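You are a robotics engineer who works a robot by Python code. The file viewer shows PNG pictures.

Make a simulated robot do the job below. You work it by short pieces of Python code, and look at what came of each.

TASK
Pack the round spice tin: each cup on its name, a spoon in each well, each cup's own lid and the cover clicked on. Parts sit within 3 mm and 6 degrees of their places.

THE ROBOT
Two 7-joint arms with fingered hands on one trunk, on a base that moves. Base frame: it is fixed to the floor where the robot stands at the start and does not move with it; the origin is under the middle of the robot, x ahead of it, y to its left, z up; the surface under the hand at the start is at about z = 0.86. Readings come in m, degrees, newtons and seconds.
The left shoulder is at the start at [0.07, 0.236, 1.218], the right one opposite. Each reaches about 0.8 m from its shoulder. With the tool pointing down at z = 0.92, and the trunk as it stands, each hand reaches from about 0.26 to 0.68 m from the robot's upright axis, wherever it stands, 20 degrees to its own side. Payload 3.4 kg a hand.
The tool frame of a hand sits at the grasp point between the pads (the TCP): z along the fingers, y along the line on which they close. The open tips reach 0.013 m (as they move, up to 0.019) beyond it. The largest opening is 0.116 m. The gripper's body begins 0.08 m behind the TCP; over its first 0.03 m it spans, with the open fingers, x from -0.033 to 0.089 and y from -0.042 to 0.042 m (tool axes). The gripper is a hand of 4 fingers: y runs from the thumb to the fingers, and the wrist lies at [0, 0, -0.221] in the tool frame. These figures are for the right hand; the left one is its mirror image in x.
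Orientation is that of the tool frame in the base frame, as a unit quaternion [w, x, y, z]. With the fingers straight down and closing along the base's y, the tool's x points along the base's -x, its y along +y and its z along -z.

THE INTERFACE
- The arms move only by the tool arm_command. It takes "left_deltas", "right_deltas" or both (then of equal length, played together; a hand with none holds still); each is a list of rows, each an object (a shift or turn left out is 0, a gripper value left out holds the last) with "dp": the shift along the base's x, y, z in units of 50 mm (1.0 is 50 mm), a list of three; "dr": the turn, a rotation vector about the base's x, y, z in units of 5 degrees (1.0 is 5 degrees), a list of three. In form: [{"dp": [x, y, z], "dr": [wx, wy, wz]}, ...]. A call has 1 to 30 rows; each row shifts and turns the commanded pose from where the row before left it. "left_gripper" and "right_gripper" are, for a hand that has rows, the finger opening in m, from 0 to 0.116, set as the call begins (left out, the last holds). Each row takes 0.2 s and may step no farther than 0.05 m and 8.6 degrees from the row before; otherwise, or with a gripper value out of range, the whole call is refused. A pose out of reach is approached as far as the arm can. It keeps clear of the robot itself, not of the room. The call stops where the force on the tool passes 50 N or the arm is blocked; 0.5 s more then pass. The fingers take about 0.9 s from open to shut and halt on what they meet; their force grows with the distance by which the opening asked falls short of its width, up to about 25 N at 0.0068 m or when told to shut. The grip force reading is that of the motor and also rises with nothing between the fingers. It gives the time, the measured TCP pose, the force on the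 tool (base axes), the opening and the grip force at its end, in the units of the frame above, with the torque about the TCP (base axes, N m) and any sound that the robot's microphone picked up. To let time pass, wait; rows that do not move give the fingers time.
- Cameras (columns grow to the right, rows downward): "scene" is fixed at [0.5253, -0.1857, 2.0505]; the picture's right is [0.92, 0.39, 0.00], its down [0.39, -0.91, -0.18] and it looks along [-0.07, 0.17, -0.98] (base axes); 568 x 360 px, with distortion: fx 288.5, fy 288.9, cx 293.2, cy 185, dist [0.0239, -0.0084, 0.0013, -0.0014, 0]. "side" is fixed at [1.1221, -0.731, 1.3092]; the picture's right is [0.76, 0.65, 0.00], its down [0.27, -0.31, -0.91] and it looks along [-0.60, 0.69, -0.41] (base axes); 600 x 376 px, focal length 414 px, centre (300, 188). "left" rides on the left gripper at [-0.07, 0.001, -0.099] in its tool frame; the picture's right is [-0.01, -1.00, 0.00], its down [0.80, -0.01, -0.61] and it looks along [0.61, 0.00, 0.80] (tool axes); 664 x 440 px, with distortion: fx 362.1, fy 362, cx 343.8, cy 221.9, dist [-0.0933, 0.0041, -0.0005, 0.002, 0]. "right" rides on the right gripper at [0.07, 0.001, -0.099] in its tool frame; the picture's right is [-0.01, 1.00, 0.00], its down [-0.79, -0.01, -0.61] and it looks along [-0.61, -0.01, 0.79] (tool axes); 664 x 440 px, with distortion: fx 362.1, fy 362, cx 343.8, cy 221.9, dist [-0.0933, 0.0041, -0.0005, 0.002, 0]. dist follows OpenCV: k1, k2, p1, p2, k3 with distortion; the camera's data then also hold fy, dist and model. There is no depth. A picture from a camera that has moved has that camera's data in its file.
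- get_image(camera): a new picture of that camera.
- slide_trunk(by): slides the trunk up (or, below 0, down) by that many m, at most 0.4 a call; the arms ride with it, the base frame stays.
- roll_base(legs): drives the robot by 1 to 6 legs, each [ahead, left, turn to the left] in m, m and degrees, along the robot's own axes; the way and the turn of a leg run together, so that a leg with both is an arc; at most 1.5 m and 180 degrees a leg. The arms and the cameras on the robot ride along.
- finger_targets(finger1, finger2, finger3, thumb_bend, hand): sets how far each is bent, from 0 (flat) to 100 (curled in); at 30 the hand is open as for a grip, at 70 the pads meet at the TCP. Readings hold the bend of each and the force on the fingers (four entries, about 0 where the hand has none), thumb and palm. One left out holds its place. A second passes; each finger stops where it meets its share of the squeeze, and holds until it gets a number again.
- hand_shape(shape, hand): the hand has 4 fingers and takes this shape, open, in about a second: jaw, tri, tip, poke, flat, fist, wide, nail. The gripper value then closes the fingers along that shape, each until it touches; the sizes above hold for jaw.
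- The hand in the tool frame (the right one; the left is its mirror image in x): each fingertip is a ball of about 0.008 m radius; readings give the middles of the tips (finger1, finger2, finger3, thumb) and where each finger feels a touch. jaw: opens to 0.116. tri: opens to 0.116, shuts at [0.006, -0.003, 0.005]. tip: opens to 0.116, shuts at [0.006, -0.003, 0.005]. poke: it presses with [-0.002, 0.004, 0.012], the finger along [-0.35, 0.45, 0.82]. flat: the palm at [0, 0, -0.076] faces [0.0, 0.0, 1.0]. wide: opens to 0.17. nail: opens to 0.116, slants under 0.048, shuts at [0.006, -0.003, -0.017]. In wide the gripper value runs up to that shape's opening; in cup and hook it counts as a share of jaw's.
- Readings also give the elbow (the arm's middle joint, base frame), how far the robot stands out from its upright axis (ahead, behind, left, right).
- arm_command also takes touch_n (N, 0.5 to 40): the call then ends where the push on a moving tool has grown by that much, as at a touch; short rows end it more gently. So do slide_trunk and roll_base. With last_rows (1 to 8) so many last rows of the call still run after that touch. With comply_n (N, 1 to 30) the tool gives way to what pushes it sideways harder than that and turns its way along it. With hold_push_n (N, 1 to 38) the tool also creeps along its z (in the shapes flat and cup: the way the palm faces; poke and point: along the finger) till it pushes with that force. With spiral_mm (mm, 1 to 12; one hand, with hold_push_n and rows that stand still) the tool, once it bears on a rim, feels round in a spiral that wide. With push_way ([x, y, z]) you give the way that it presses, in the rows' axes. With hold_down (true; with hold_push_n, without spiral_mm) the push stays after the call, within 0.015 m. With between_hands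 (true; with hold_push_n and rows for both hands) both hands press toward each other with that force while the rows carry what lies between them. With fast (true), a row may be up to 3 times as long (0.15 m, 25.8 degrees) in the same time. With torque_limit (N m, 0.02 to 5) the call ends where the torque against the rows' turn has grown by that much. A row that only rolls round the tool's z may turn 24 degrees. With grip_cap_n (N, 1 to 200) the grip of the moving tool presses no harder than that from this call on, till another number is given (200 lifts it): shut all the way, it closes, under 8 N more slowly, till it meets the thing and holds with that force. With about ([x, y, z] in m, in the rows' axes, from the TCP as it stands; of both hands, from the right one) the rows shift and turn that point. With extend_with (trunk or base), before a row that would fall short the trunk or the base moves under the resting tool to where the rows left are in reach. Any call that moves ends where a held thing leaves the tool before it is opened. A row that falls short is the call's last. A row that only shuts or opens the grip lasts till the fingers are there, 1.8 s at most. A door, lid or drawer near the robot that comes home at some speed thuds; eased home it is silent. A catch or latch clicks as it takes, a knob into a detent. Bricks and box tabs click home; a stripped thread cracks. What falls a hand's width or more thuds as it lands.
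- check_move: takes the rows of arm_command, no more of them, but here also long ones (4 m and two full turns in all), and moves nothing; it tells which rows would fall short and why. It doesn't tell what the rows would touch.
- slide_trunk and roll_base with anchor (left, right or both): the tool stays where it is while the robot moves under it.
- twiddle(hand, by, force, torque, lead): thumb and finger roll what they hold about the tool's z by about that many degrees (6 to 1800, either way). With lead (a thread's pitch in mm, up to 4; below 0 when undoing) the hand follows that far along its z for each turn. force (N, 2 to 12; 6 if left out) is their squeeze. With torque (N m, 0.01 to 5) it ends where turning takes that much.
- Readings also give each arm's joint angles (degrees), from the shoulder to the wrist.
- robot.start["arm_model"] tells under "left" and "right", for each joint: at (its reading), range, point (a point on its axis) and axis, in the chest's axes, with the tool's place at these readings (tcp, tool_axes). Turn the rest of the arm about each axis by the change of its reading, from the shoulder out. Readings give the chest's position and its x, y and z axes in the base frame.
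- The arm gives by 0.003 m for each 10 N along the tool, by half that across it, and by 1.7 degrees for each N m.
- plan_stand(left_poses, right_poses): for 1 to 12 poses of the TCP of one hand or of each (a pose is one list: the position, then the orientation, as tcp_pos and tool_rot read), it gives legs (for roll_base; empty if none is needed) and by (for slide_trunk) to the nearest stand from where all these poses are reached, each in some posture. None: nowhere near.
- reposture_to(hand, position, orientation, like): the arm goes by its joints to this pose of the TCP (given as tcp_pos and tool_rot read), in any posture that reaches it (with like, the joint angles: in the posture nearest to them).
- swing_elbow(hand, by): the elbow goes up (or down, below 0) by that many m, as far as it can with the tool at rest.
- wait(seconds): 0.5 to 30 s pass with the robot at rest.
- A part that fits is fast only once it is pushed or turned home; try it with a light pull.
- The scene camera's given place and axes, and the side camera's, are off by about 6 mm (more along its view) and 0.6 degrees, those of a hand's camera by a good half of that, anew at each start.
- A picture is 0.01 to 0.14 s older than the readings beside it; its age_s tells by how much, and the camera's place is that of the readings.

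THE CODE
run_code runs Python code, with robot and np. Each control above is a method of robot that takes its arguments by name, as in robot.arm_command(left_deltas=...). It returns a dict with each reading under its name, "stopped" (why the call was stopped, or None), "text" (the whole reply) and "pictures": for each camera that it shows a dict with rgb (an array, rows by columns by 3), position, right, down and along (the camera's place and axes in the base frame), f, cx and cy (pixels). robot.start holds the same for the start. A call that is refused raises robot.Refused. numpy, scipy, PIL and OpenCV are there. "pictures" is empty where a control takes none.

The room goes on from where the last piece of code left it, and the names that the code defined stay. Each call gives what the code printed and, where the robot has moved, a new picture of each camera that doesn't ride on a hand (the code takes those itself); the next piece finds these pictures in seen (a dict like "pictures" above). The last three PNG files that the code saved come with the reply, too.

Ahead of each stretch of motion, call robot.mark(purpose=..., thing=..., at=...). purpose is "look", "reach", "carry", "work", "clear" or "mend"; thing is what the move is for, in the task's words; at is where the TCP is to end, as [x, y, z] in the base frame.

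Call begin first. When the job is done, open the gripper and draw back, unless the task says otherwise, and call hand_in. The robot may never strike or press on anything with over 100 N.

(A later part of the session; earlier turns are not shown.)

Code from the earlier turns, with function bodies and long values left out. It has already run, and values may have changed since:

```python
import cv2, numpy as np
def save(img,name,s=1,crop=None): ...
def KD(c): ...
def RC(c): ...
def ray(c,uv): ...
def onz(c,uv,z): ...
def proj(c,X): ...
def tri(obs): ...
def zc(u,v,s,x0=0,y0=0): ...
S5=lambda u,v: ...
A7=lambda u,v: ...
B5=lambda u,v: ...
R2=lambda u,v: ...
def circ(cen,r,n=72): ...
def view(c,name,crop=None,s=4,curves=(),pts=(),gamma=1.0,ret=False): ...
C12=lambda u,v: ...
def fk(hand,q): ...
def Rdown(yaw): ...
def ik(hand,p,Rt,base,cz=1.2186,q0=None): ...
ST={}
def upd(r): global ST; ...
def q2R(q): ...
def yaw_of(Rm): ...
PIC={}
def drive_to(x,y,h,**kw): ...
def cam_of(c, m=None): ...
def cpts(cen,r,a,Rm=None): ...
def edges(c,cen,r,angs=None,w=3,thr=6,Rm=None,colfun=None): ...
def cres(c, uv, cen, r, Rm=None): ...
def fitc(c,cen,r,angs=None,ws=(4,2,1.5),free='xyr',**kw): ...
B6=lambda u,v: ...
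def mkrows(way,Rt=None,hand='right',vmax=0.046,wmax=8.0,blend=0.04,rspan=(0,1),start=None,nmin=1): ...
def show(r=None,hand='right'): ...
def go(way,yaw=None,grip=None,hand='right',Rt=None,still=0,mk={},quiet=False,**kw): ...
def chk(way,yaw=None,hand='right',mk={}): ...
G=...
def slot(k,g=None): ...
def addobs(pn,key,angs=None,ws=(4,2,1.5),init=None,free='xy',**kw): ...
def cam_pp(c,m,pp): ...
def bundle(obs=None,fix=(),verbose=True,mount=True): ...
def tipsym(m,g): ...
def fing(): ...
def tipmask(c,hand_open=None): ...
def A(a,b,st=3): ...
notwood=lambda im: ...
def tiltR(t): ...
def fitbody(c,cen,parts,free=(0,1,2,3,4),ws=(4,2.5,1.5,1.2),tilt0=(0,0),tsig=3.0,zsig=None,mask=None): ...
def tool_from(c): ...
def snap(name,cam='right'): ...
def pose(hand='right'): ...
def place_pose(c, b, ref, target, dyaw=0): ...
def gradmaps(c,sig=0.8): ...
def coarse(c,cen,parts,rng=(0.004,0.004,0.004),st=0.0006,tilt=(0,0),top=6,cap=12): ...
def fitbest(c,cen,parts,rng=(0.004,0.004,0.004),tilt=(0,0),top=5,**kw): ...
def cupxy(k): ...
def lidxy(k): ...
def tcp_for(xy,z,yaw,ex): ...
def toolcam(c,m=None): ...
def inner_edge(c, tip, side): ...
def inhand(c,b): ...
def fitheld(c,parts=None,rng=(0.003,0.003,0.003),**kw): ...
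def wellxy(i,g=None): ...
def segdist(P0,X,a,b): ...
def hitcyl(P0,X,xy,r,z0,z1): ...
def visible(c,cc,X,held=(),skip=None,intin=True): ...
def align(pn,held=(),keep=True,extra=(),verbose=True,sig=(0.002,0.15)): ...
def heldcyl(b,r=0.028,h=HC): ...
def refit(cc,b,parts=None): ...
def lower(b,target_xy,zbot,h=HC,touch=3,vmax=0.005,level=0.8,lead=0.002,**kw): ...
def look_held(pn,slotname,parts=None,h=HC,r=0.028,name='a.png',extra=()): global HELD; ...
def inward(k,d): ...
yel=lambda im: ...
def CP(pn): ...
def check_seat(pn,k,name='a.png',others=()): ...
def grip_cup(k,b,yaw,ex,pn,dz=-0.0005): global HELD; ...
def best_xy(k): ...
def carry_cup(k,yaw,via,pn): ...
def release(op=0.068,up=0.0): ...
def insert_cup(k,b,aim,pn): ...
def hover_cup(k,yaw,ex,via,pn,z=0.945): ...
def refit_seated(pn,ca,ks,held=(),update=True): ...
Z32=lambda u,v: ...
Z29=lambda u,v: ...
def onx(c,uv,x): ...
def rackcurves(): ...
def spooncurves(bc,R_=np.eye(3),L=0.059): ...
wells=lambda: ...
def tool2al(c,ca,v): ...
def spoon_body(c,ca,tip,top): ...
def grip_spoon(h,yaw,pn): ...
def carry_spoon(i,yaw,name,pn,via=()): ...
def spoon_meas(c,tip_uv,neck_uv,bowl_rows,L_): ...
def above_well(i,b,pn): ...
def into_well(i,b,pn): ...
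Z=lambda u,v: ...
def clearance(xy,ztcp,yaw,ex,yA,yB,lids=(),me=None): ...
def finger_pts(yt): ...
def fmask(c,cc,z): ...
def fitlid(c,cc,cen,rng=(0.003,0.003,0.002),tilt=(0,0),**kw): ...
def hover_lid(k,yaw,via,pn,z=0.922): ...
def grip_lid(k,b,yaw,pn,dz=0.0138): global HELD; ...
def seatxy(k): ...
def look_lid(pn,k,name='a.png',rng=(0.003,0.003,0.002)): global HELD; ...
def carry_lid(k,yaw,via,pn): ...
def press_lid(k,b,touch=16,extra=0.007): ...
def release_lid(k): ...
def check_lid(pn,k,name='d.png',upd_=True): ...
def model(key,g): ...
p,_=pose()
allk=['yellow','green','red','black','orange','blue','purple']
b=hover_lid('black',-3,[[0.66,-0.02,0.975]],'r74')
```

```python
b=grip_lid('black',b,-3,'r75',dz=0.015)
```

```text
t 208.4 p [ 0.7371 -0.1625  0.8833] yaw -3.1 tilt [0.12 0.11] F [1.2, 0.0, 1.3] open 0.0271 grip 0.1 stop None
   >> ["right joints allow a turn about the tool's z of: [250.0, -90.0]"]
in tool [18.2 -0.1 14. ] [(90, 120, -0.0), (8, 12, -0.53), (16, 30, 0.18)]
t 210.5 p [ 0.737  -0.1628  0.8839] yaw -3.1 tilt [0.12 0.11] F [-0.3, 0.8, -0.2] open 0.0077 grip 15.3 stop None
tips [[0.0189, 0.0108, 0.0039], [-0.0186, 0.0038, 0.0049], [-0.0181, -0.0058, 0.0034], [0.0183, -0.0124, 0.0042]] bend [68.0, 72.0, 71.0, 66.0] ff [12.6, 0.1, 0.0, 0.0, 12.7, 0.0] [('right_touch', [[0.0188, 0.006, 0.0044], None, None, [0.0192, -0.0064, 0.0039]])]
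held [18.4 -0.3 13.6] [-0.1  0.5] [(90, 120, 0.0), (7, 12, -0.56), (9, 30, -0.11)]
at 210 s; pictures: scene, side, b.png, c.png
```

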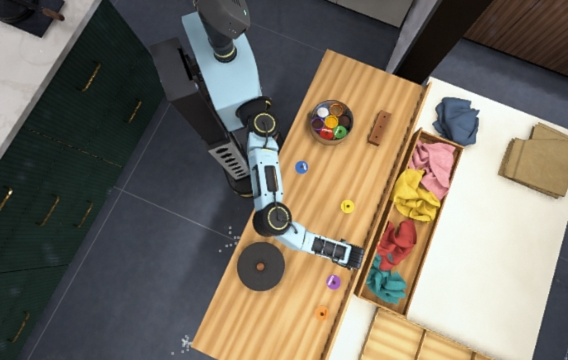

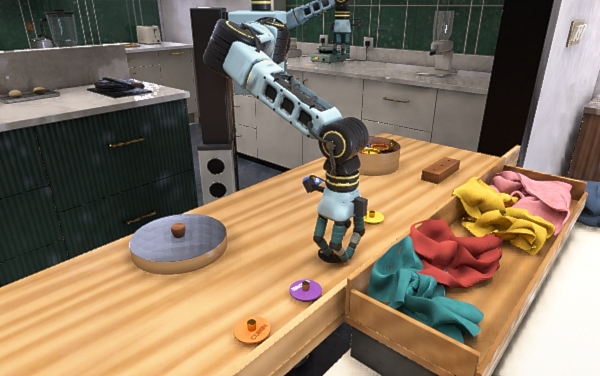

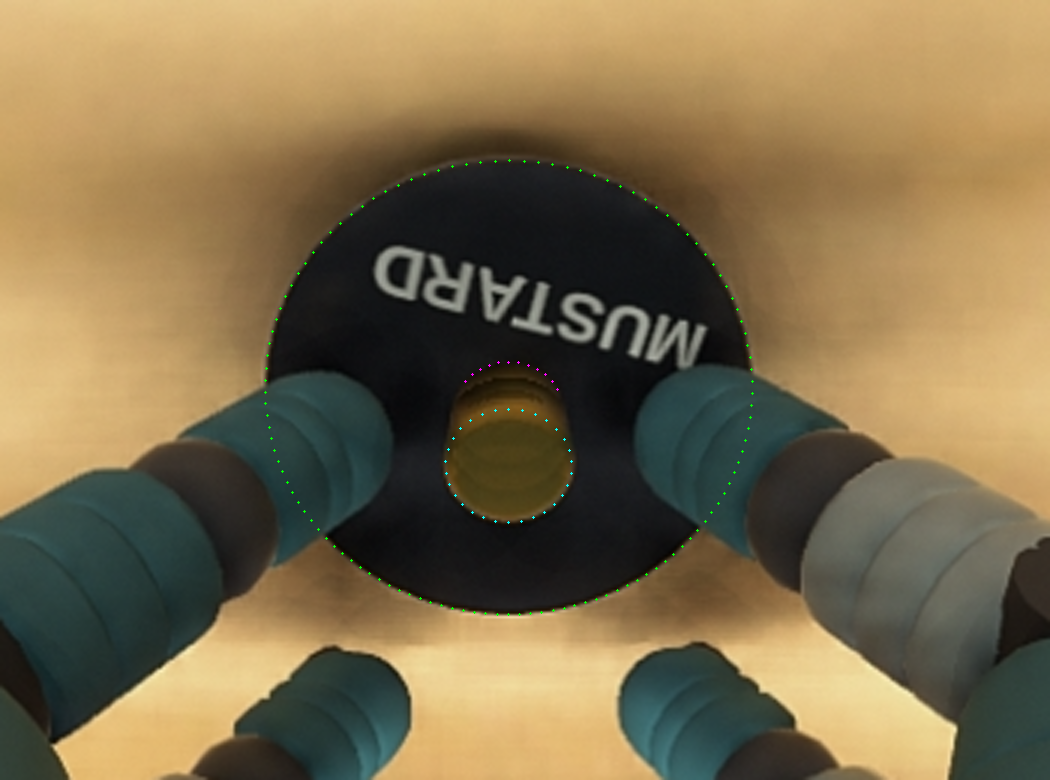

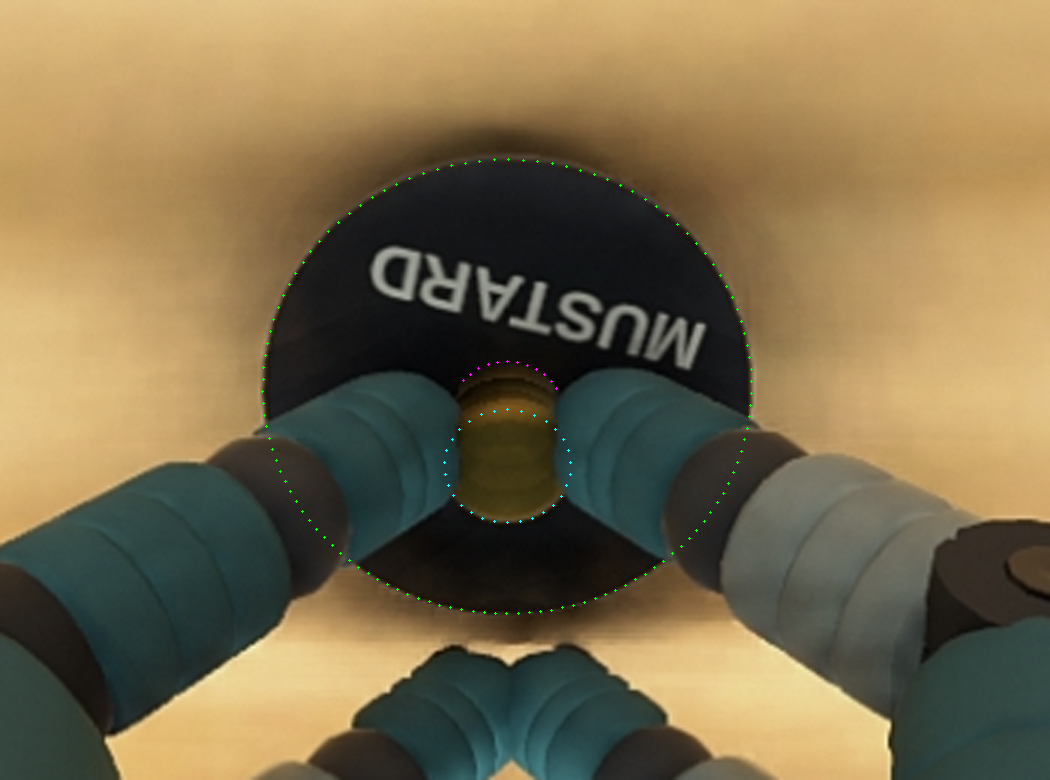

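```python
b,ca=carry_lid('black',-123,[[0.548,0.31,0.977]],'r76'); print(ST['right_joint angles'])
```

```text
t 215.3 p [0.5384 0.3368 0.9609] yaw -123.0 tilt [-0.29 -0.42] F [0.4, 0.5, -0.7] open 0.0076 grip 14.6 stop None
   >> ["right joints allow a turn about the tool's z of: [30.0, -310.0]"]
tips [[0.0189, 0.0108, 0.0039], [-0.0198, 0.0047, 0.0036], [-0.0181, -0.0058, 0.0034], [0.0183, -0.0124, 0.0042]] bend [68.0, 72.0, 71.0, 66.0] ff [13.4, 0.1, 0.0, 0.0, 13.4, 0.1] [('right_touch', [[0.0188, 0.0072, 0.0037], None, None, [0.0191, -0.0062, 0.004]])]
r76 align mm [-0.81  0.27  0.64] deg [-0.03  0.02 -0.02] [('tin', 119, 125, -0.18), ('yellow', 11, 11, 0.0), ('purple', 9, 9, -0.1), ('blue', 35, 36, 0.11), ('orange', 64, 71, 0.08), ('black', 27, 27, 0.07), ('green', 5, 14, 0.8), ('red', 20, 20, 0.29)]
lid top [0.5472 0.3521 0.9486] tilt [-0.9  1.4] [(85, 120, -0.0), (0, 12, -1.08), (5, 30, -0.39)] err mm [-1.65 -0.12] over rim 42.7 in tool [18.9 -0.2 13.5]
[75.2, 58.1, -81.6, 119.9, 81.4, -90.5, 138.7]
at 215 s; pictures: scene, side, a.png
```

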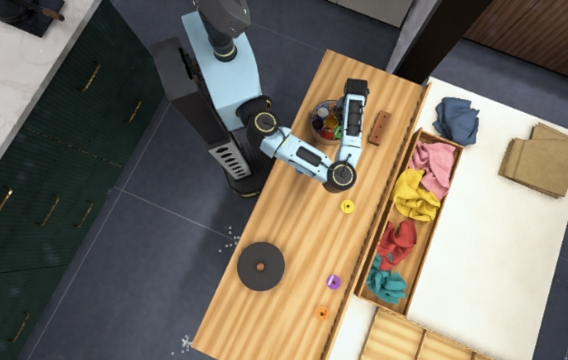

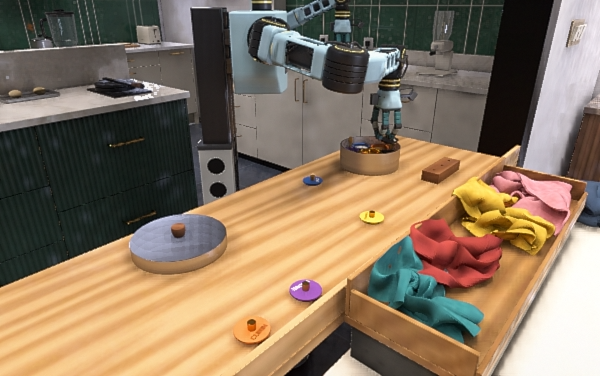

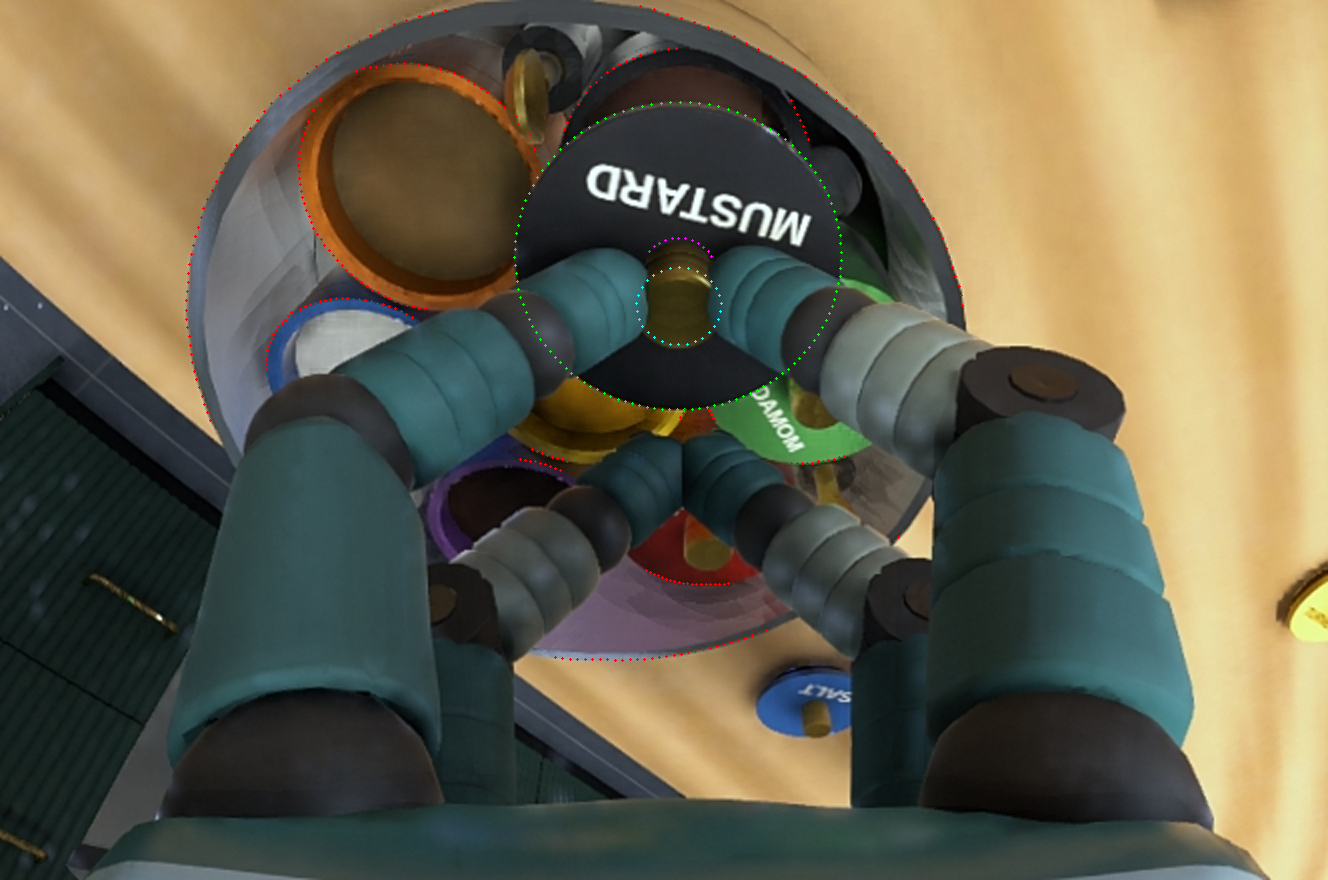

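```python
k='black'
r=lower(b,seatxy(k),G['zseat']+0.0118,h=0,touch=2.5,level=1.8,lead=0.002); b,ca=look_lid('r77',k,name='b.png')
```

```text
shift [  1.7   0.1 -30.9] tilt 1.67
t 218.3 p [0.5419 0.3352 0.9294] yaw -123.1 tilt [-0.36 -0.06] F [-0.1, -0.6, 0.9] open 0.0076 grip 15.6 stop None
   >> ["right joints allow a turn about the tool's z of: [30.0, -310.0]"]
r77 align mm [-1.18 -1.74  0.45] deg [ 0.01  0.02 -0.03] [('tin', 102, 129, -0.32), ('yellow', 8, 8, 0.07), ('purple', 20, 21, -0.28), ('orange', 55, 60, 0.05), ('black', 14, 14, 0.28), ('green', 1, 5, 0.74), ('red', 55, 55, 0.27)]
lid top [0.551  0.3503 0.9175] tilt [0.6 0.5] [(64, 120, -0.01), (8, 12, -0.32), (9, 30, -0.11)] err mm [ 2.18 -1.9 ] over rim 11.6 in tool [18.4 -0.3 13.4]
at 218 s; pictures: scene, side, b.png
```

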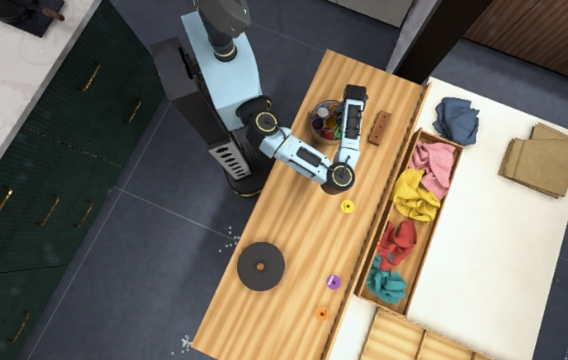

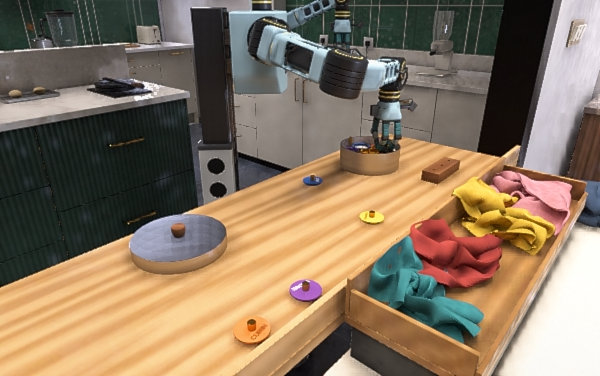

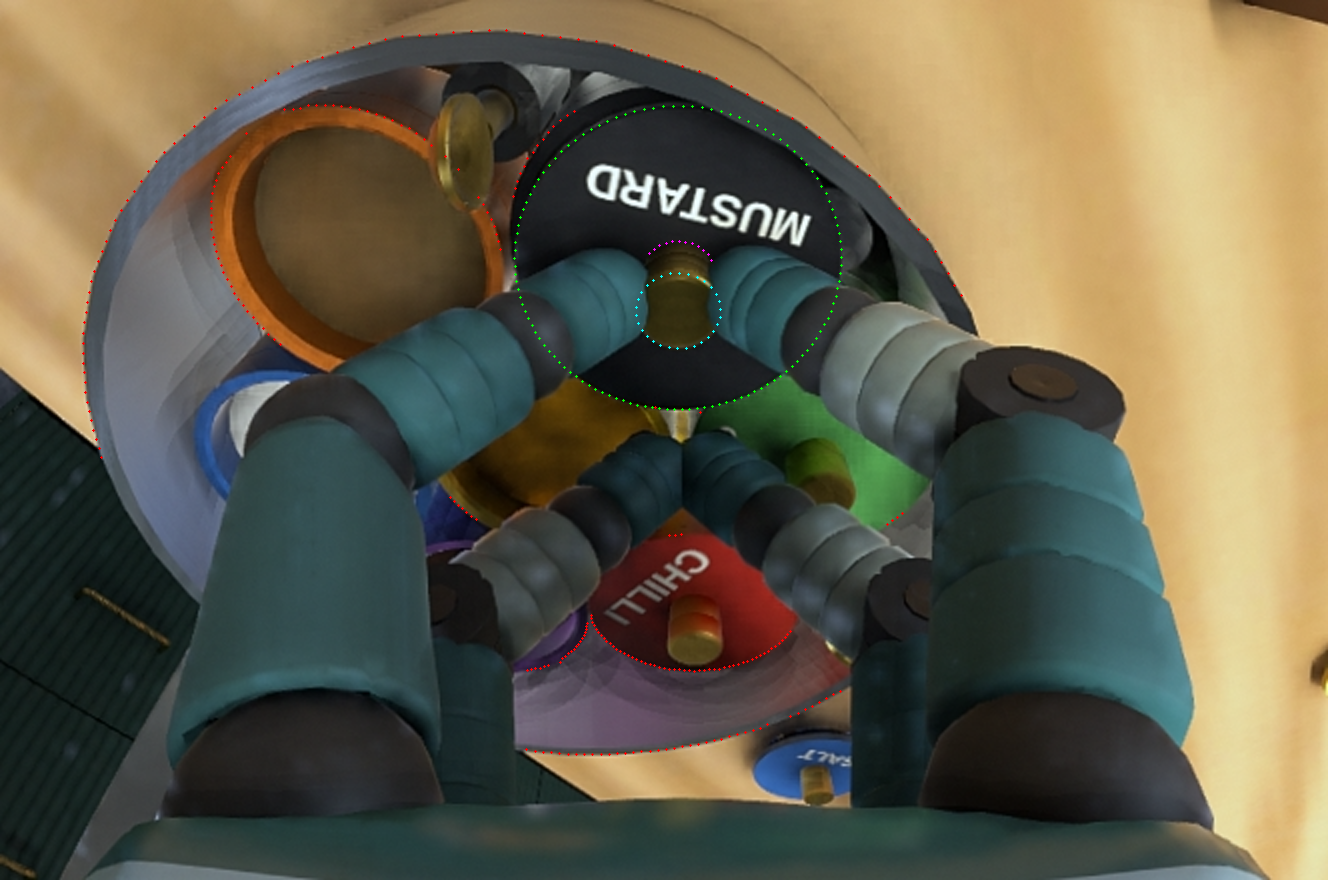

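```python
d=np.r_[(seatxy(k)-b['top'][:2])*0.9,-0.0012]
r=upd(robot.arm_command(right_deltas=[dict(dp=(d/0.05).tolist())],touch_n=3)); show(r)
b,ca=look_lid('r78',k,name='b.png')
```

```text
t 218.9 p [0.541  0.3377 0.9287] yaw -123.1 tilt [-0.36 -0.06] F [-0.3, -0.5, -0.1] open 0.0076 grip 15.5 stop None
   >> ["right joints allow a turn about the tool's z of: [30.0, -310.0]"]
r78 align mm [-1.12  0.06 -0.04] deg [ 0.02  0.02 -0.02] [('tin', 100, 127, -0.36), ('yellow', 7, 7, 0.07), ('purple', 21, 22, -0.27), ('blue', 16, 16, -0.02), ('orange', 53, 62, 0.06), ('black', 8, 8, 0.34), ('green', 4, 7, 0.66), ('red', 51, 51, 0.28)]
lid top [0.549  0.3524 0.9167] tilt [0.4 0.4] [(67, 120, 0.01), (8, 12, -0.34), (9, 30, -0.09)] err mm [0.16 0.13] over rim 10.8 in tool [18.4 -0.3 13.4]
at 219 s; pictures: scene, side, b.png
```

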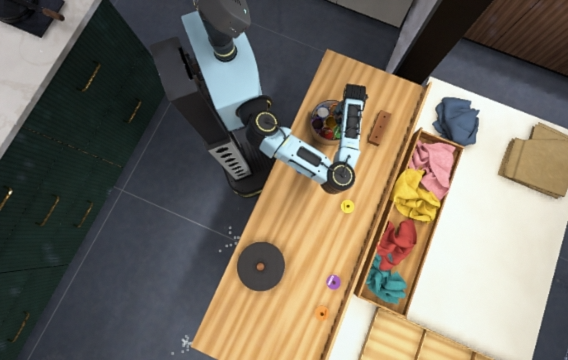

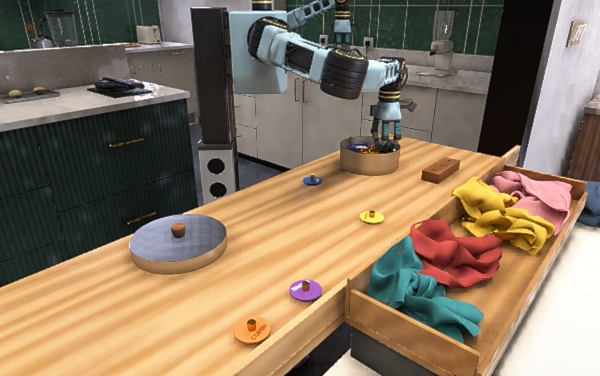

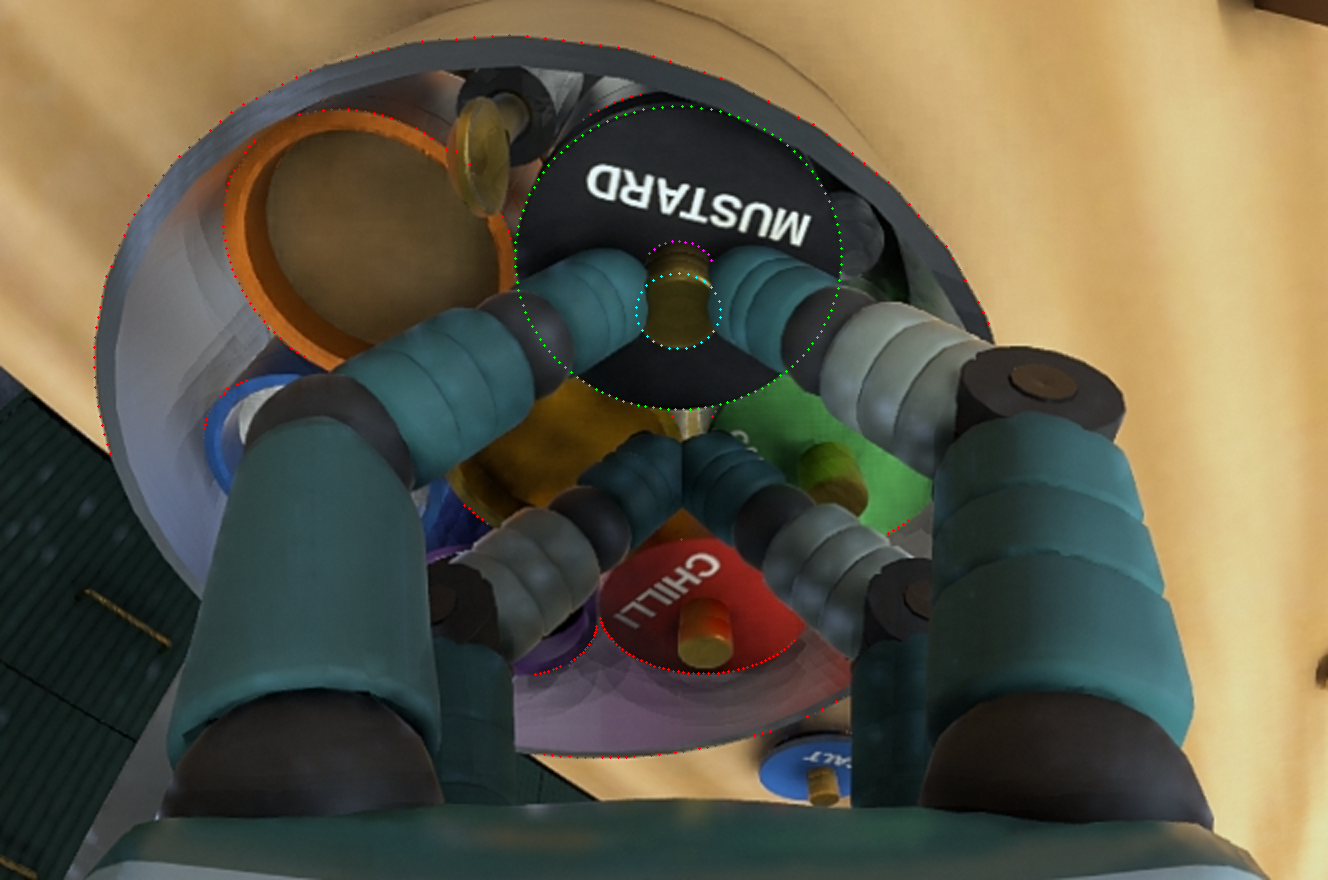

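```python
r=press_lid(k,b); print(r.get('heard'))
b,ca=look_lid('r79',k,name='b.png')
```

```text
t 221.4 p [0.5394 0.3385 0.9213] yaw -123.3 tilt [0. 0.] F [0.5, -0.6, 2.2] open 0.0078 grip 15.1 stop stopped in row 9 (right hand): the force on the tool changed by as much as was asked; the commanded pose now lies on the row's line, as far along as the tool got
   >> ["right joints allow a turn about the tool's z of: [30.0, -310.0]", 'heard: snap', "stopped in row 9 (right hand): the force on the tool changed by as much as was asked; the commanded pose now lies on the row's line, as far along as the tool got"]
[-0.03, -0.08, 0.0]
tips [[0.0189, 0.0108, 0.0039], [-0.0189, 0.0046, 0.0037], [-0.0181, -0.0058, 0.0034], [0.0184, -0.0125, 0.0032]] bend [68.0, 72.0, 71.0, 66.0] ff [17.5, 0.0, 0.0, 0.1, 14.1, 0.1] [('right_touch', [[0.0187, 0.0064, 0.0049], None, None, [0.0184, -0.0064, 0.0025]])]
snap
r79 align mm [-0.05 -0.56  0.7 ] deg [-0.01  0.02  0.04] [('tin', 90, 114, -0.35), ('yellow', 12, 12, -0.53), ('purple', 25, 25, -0.26), ('orange', 45, 52, 0.02), ('green', 5, 6, -0.3), ('red', 82, 85, 0.28)]
lid top [0.5486 0.3529 0.909 ] tilt [-0.4 -0.1] [(68, 120, -0.01), (10, 12, -0.33), (10, 30, -0.02)] err mm [-0.24  0.65] over rim 3.1 in tool [18.3 -0.2 13.4]
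at 221 s; pictures: scene, side, b.png
```

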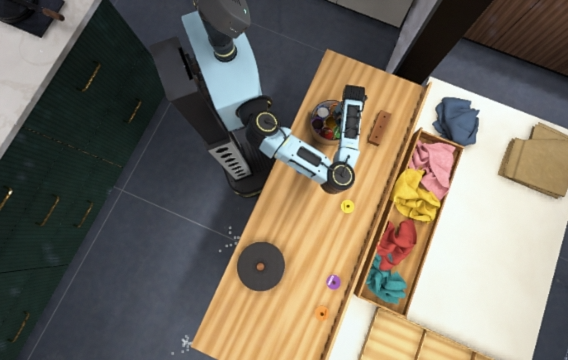

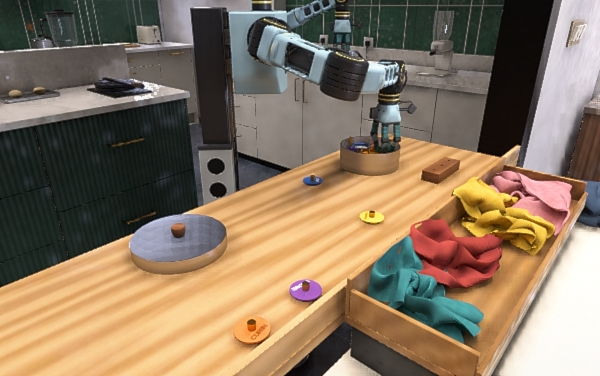

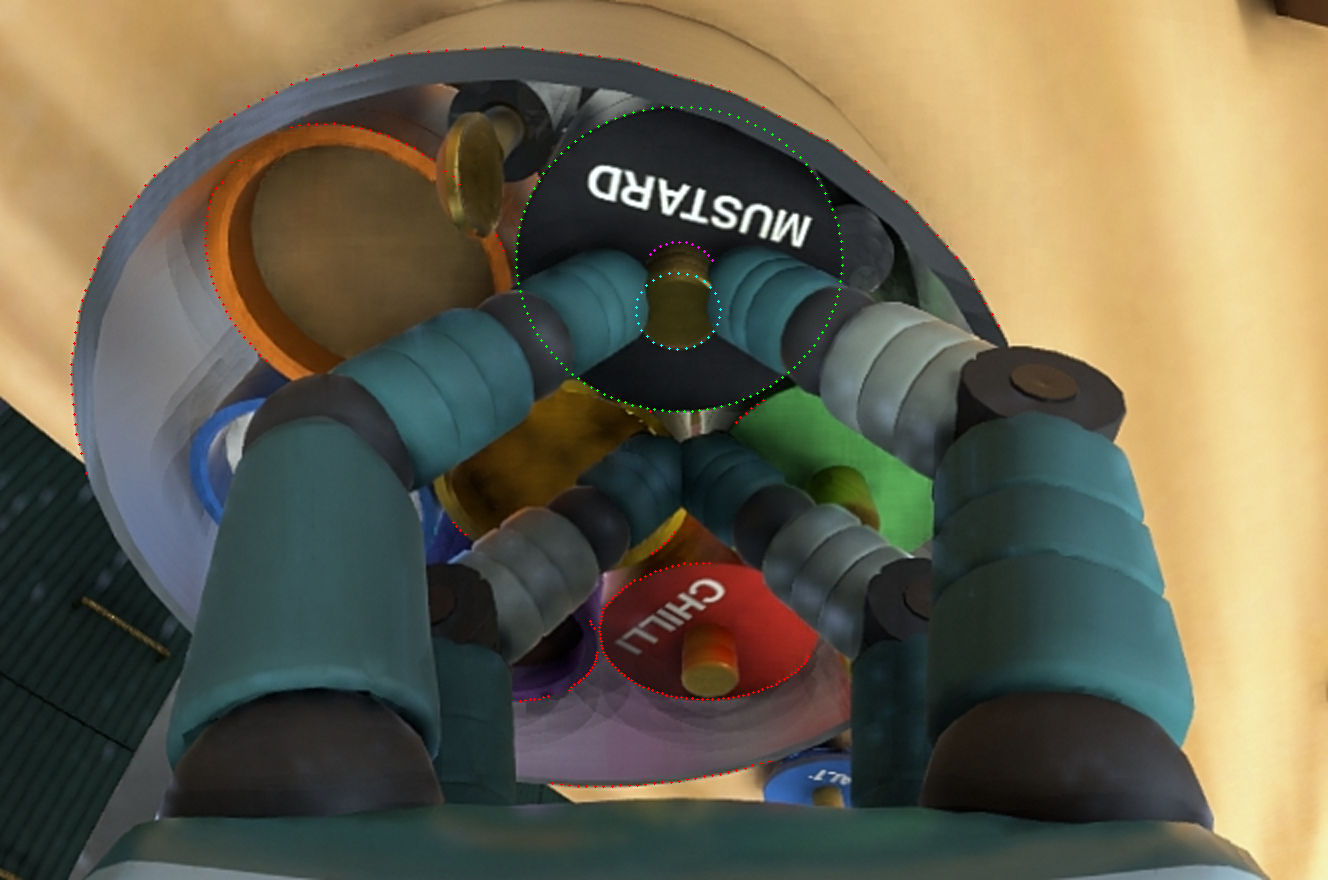

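```python
release_lid('black'); check_lid('r80','black')
print([ (j['range']) for j in robot.start['arm_model']['right']['joints']] if 'joints' in robot.start['arm_model']['right'] else robot.start['arm_model']['right'])
print(ST['robot x, y, heading'], {k:v for k,v in ST.items() if 'chest' in k or 'trunk' in k})
```

```text
t 222.5 p [0.5397 0.3385 0.9231] yaw -123.3 tilt [-0.26 -0.01] F [-0.3, -0.2, 0.1] open 0.018 grip 0.0 stop None
   >> ["right joints allow a turn about the tool's z of: [30.0, -310.0]"]
black lid at [0.5487 0.3529 0.9092] off mm [-1.   0.6] over rim 3.3 tilt [-0.2 -0. ] [(72, 120, 0.0), (6, 12, -0.62), (23, 30, 0.36)]
{'at': [99.91, 10.47, -66.2, 99.52, 104.89, -113.07, 4.16], 'range': [[-66.0, 170.0], [-23.0, 147.0], [-147.0, 147.0], [2.0, 144.0], [-164.0, 164.0], [-115.0, 115.0], [-172.0, 172.0]], 'point': [[0.0673, -0.1711, 0.0], [0.0673, -0.238, -0.0001], [0.1468, -0.253, 0.0139], [0.3348, -0.262, 0.0589], [0.356, -0.1739, 0.104], [0.342, 0.0153, 0.1853], [0.3422, 0.0154, 0.1303]], 'axis': [[0.0, -1.0, -0.0016], [0.1743, 0.0016, -0.9847], [0.9683, -0.182, 0.1711], [-0.2317, -0.3983, 0.8875], [-0.068, 0.9167, 0.3937], [0.9974, 0.0725, 0.0035], [0.0033, 0.0021, -1.0]], 'slides': [False, False, False, False, False, False, False], 'tcp': [0.3427, 0.0158, -0.0361], 'tool_axes': [[-1.0, 0.0001, -0.0033], [0.0001, 1.0, 0.0021], [0.0033, 0.0021, -1.0]]}
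[0.1091, 0.1962, 44.6] {'trunk travel left (down, up)': [-0.732, 0.208], 'chest position': [0.1082, 0.1982, 1.2254], 'chest axes': [[0.7136, 0.7006, -0.002], [-0.7006, 0.7136, -0.0007], [0.001, 0.0019, 1.0]]}
at 222 s; pictures: scene, side, d.png
```

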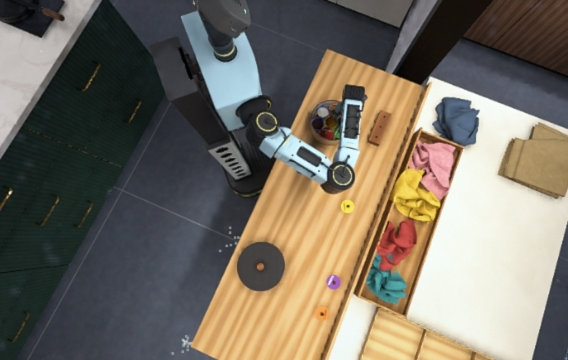

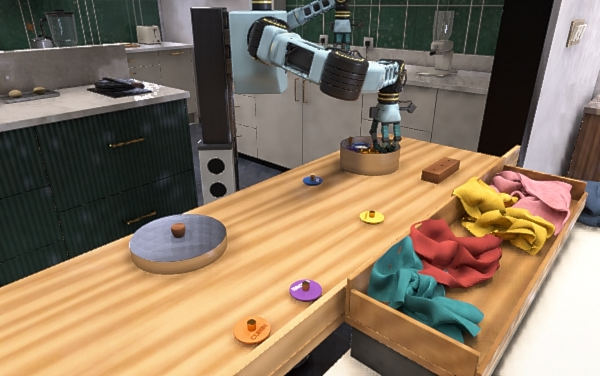

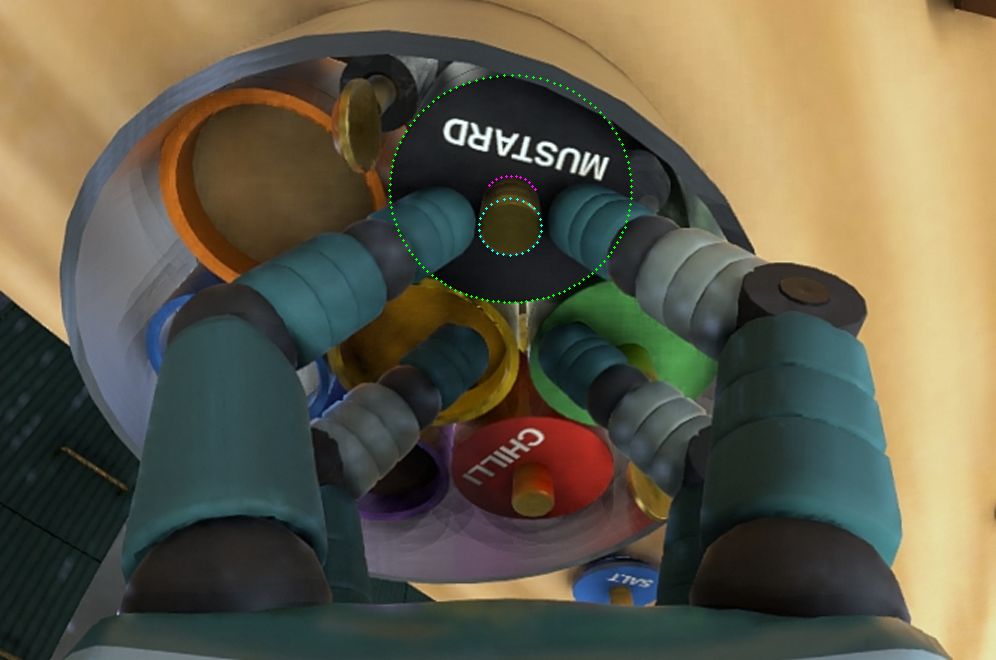

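```python
q0=np.array(ST['right_joint angles'])
T=[('orL',tcp_for((0.754,-0.404),0.883,-120,0.019),-120),('orLhi',tcp_for((0.754,-0.404),0.975,-120,0.019),-120),('orS',tcp_for(slot('orange'),0.922,-119,0.019),-119),('orShi',tcp_for(slot('orange'),0.975,-119,0.019),-119),
   ('puL',tcp_for(lidxy('purple'),0.883,-60,0.019),-60),('puS',tcp_for(slot('purple'),0.922,1,0.019),1),('blL',tcp_for(lidxy('blue'),0.883,-3,0.019),-3),('blLhi',tcp_for(lidxy('blue'),0.975,-3,0.019),-3),('blS',tcp_for(slot('blue'),0.922,-3,0.019),-3),
   ('yeL',tcp_for(lidxy('yellow'),0.883,-15,0.019),-15),('cov',np.array([0.46,-0.335,0.905]),-30),('covhi',np.array([0.46,-0.335,1.02]),-30),('tin',np.array([0.5,0.324,1.0]),0)]
for base in [(0.116,0.085,25.7),(0.10,0.06,25),(0.10,0.04,22),(0.12,0.04,20),(0.09,0.03,25)]:
    print(base)
    for n,p_,yw in T:
        qq=q0.copy(); qq[6]=np.clip(138.7-(yw+123)-(0 if p_[1]>0.2 else 60 if p_[1]>-0.1 else 90),-160,160)
        q,e=ik('right',p_,Rdown(yw),base,cz=1.2254,q0=qq); print('   ',n,q.round(0),round(e,1))
```

```text
(0.116, 0.085, 25.7)
    orL [ 61.  70. -76.  23.  98. -76.   6.] 0.0
    orLhi [ 75.  80. -76.  37.  89. -87.  13.] 0.0
    orS [ 76.  -5. -87.  65.  75. -88. 125.] 0.0
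    orShi [ 81.  -4. -84.  68.  79. -93. 126.] 0.0
    puL [ 64.  76. -80.  57.  94. -74. -25.] 0.0
    puS [ 74.  10. -87.  91.  74. -90.  15.] 0.0
    blL [ 60.  51. -85. 128.  64. -88.  16.] 0.0
    blLhi [ 72.  52. -79. 133.  80. -95.  19.] 0.0
    blS [ 75.  -2. -87.  73.  75. -89.  14.] 0.0
    yeL [ 68.  54. -81.  83.  79. -80. -20.] 0.0
    cov [  70.  140. -104.  127.   86.  -59.  -49.] 0.0
    covhi [ 104.  145.  -90.  128.   86. -105.  -51.] 9.0
    tin [ 83.   5. -82.  80.  82. -96.  10.] 0.0
(0.1, 0.06, 25)
    orL [ 64.  65. -74.  21.  94. -77.   9.] 0.0
    orLhi [ 77.  75. -77.  37.  87. -88.  16.] 0.0
    orS [ 76. -14. -86.  49.  76. -87. 117.] 0.0
    orShi [ 82. -13. -83.  52.  79. -92. 118.] 0.0
    puL [ 65.  70. -78.  53.  90. -76. -23.] 0.0
    puS [ 75.   4. -87.  80.  75. -89.  10.] 0.0
    blL [ 62.  44. -84. 121.  66. -88.  14.] 0.0
    blLhi [ 74.  46. -80. 126.  80. -96.  17.] 0.0
    blS [ 76.  -9. -87.  60.  76. -87.   7.] 0.0
    yeL [ 70.  47. -81.  75.  78. -81. -22.] 0.0
    cov [  70.  135. -103.  128.   84.  -61.  -42.] 0.0
    covhi [ 85. 143. -85. 132.  94. -89. -46.] 0.0
    tin [ 83.  -2. -82.  68.  81. -95.   4.] 0.0
(0.1, 0.04, 22)
    orL [ 65.  64. -74.  30.  91. -77.  16.] 0.0
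    orLhi [ 77.  72. -76.  41.  86. -88.  21.] 0.0
    orS [ 79. -21. -90.  41.  80. -82. 113.] 12.1
    orShi [ 86. -21. -90.  42.  86. -86. 114.] 9.5
    puL [ 67.  64. -78.  52.  87. -77. -20.] 0.0
    puS [ 75.  -5. -87.  69.  75. -89.   5.] 0.0
    blL [ 63.  36. -85. 114.  66. -89.  13.] 0.0
    blLhi [ 75.  37. -80. 119.  80. -96.  16.] 0.0
    blS [ 78. -21. -90.  44.  79. -85.   0.] 1.3
    yeL [ 71.  37. -81.  68.  77. -82. -23.] 0.0
    cov [  70.  129. -100.  131.   82.  -62.  -35.] 0.0
    covhi [ 83. 136. -83. 135.  95. -88. -39.] 0.0
    tin [ 85. -12. -83.  54.  81. -94.  -2.] 0.0
(0.12, 0.04, 20)
    orL [ 64.  69. -77.  42.  92. -76.  22.] 0.0
    orLhi [ 76.  75. -76.  51.  87. -88.  25.] 0.0
    orS [ 78. -21. -90.  46.  78. -82. 117.] 17.4
    orShi [ 85. -21. -90.  47.  86. -85. 118.] 15.1
    puL [ 67.  65. -79.  59.  87. -77. -17.] 0.0
    puS [ 75.  -8. -88.  70.  74. -89.   7.] 0.0
    blL [ 62.  33. -85. 116.  65. -91.  15.] 0.0
    blLhi [ 74.  33. -81. 120.  79. -97.  19.] 0.0
    blS [ 77. -21. -90.  50.  78. -84.   4.] 7.5
    yeL [ 71.  36. -82.  72.  76. -82. -20.] 0.0
    cov [  69.  129. -100.  134.   81.  -62.  -34.] 0.0
    covhi [ 84. 137. -83. 138.  95. -88. -39.] 0.0
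    tin [ 84. -16. -82.  55.  80. -94.  -0.] 0.0
(0.09, 0.03, 25)
    orL [ 63.  67. -75.  31.  93. -77.  17.] 0.0
    orLhi [ 77.  75. -76.  42.  87. -88.  22.] 0.0
    orS [ 79. -21. -90.  35.  81. -82. 111.] 9.0
    orShi [ 86. -21. -90.  36.  87. -87. 111.] 6.2
    puL [ 66.  67. -78.  52.  89. -76. -20.] 0.0
    puS [ 76.  -3. -87.  69.  75. -88.   5.] 0.0
    blL [ 63.  38. -84. 114.  66. -89.  13.] 0.0
    blLhi [ 75.  39. -80. 119.  80. -96.  16.] 0.0
    blS [ 77. -20. -86.  41.  75. -86.  -1.] 0.0
    yeL [ 71.  40. -81.  67.  78. -81. -23.] 0.0
    cov [  70.  131. -101.  131.   82.  -62.  -34.] 0.0
    covhi [ 84. 139. -84. 135.  95. -88. -39.] 0.0
    tin [ 85. -10. -82.  53.  80. -94.  -2.] 0.0
at 222 s; pictures: none, as the robot has not moved
```

```python
p,_=pose()
go([[p[0],p[1],0.98]],mk=dict(vmax=0.03))
G['lx_orange'],G['ly_orange']=0.754,-0.404
tg=tcp_for(lidxy('orange'),0.882,-120,0.019)
robot.mark(purpose='reach',thing='the cumin lid',at=tg.tolist())
r=drive_to(0.108,0.068,24.5); show(r); print(ST['robot x, y, heading'],ST['right_joint angles'],pose('left')[0])
p,_=pose(); tg=tcp_for(lidxy('orange'),0.922,-120,0.019)
chk([[0.68,-0.26,0.975],tg],-120); chk([[0.68,-0.26,0.975],tg,tg-[0,0,0.04]],-120)
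```

```text
t 223.5 p [0.5386 0.3377 0.9782] yaw -123.3 tilt [-0.16  0.05] F [-0.1, 0.6, -0.3] open 0.0177 grip 0.1 stop None
   >> ["right joints allow a turn about the tool's z of: [30.0, -310.0]"]
t 225.7 p [0.5582 0.0502 0.9786] yaw -143.5 tilt [-0.11 -0.04] F [0.6, -0.6, 0.3] open 0.0177 grip 0.1 stop None
[0.1028, 0.0698, 24.3] [77.0, 58.7, -78.5, 120.9, 84.4, -93.6, 138.9] [0.2671 0.6144 1.1251]
13 every row is in reach
right fingertips at the last pose, as now bent (base frame): [[0.77, -0.412, 0.917], [0.751, -0.445, 0.918], [0.721, -0.428, 0.918], [0.74, -0.396, 0.917]]
14 every row is in reach
right fingertips at the last pose, as now bent (base frame): [[0.77, -0.412, 0.877], [0.751, -0.445, 0.878], [0.721, -0.428, 0.878], [0.74, -0.396, 0.877]]
at 226 s; pictures: scene, side
```

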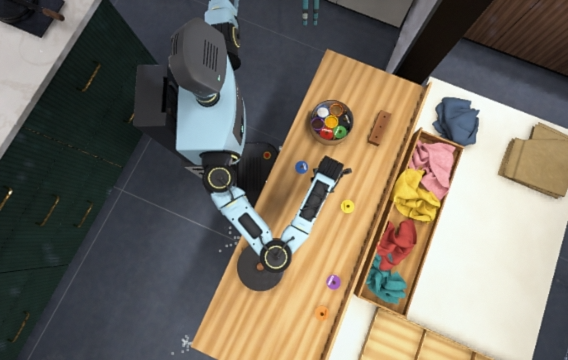

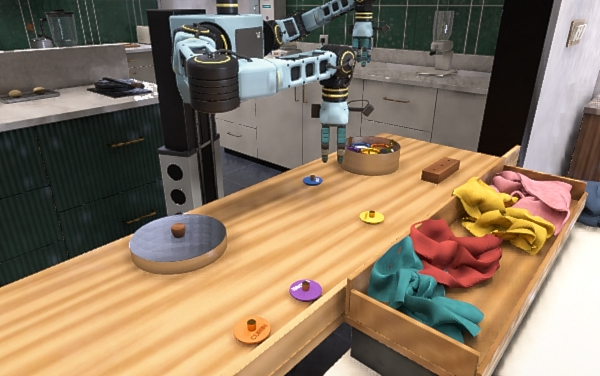

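```python
sc=seen['scene']; sd=seen['side']
for nm,c,cr,s in (('scene',sc,(290,220,400,350),7),('side',sd,(200,230,420,376),5)):
    cv=[np.array([[x,y,z] for y in np.arange(-0.55,-0.1,0.005)]) for x,z in ((0.80,0.8605),(0.82,0.8605),(0.84,0.8605),(0.82,0.91))]
    view(c,nm+'_z.png',cr,s,curves=cv)
```

```text
at 226 s; pictures: scene_z.png, side_z.png
```

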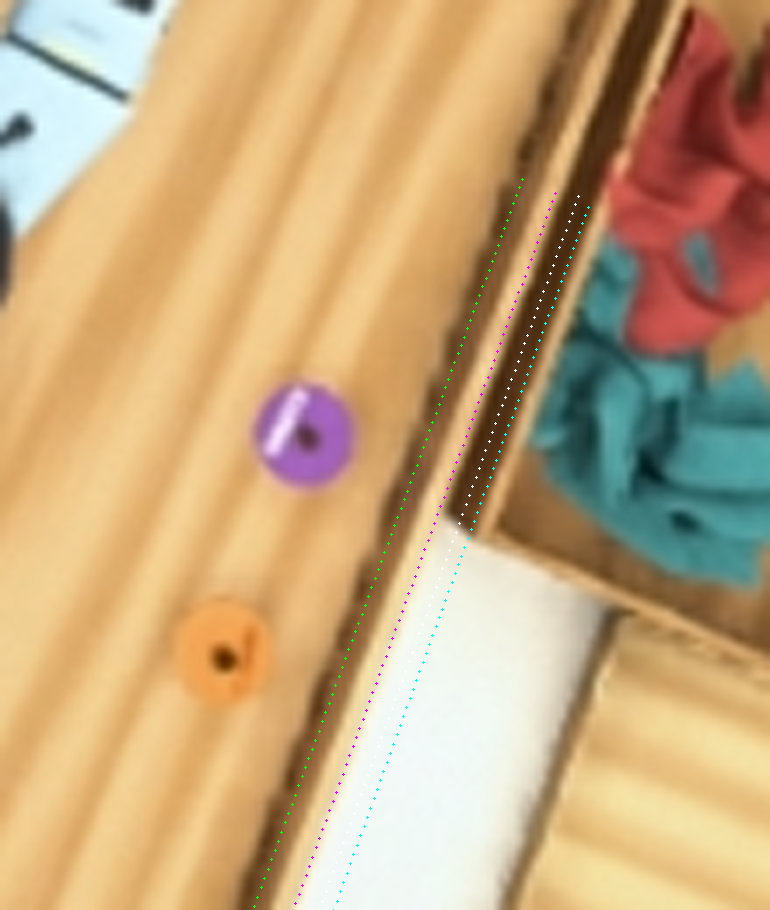

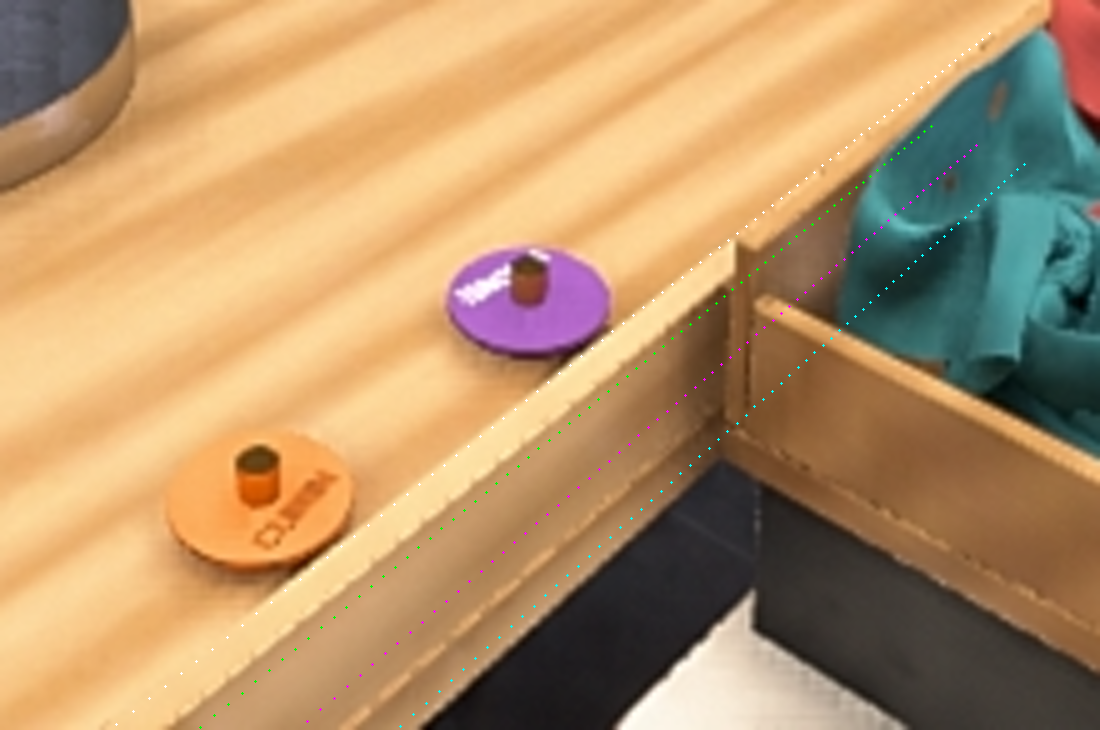

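```python
b=hover_lid('orange',-150,[[0.68,-0.27,0.975]],'r81')
c=PIC['r81']; view(cam_of(c),'b.png',None,1.5,curves=[np.array([[x,y,z] for y in np.arange(-0.6,-0.2,0.005)]) for x,z in ((0.81,0.8605),(0.81,0.91))])
```

```text
t 229.8 p [ 0.7372 -0.4135  0.9244] yaw -149.7 tilt [ 0.25 -0.05] F [0.6, 0.4, 0.2] open 0.0177 grip 0.0 stop None
   >> ["right joints allow a turn about the tool's z of: [120.0, -220.0]"]
[68.7, 77.9, -78.3, 42.6, 94.0, -80.3, 47.8]
[ 0.7526 -0.4079  0.8691] [-0.7 -0.3] [(90, 120, 0.01), (12, 12, 0.1), (23, 30, -0.3)] 0.77
at 230 s; pictures: scene, side, a.png, b.png
```

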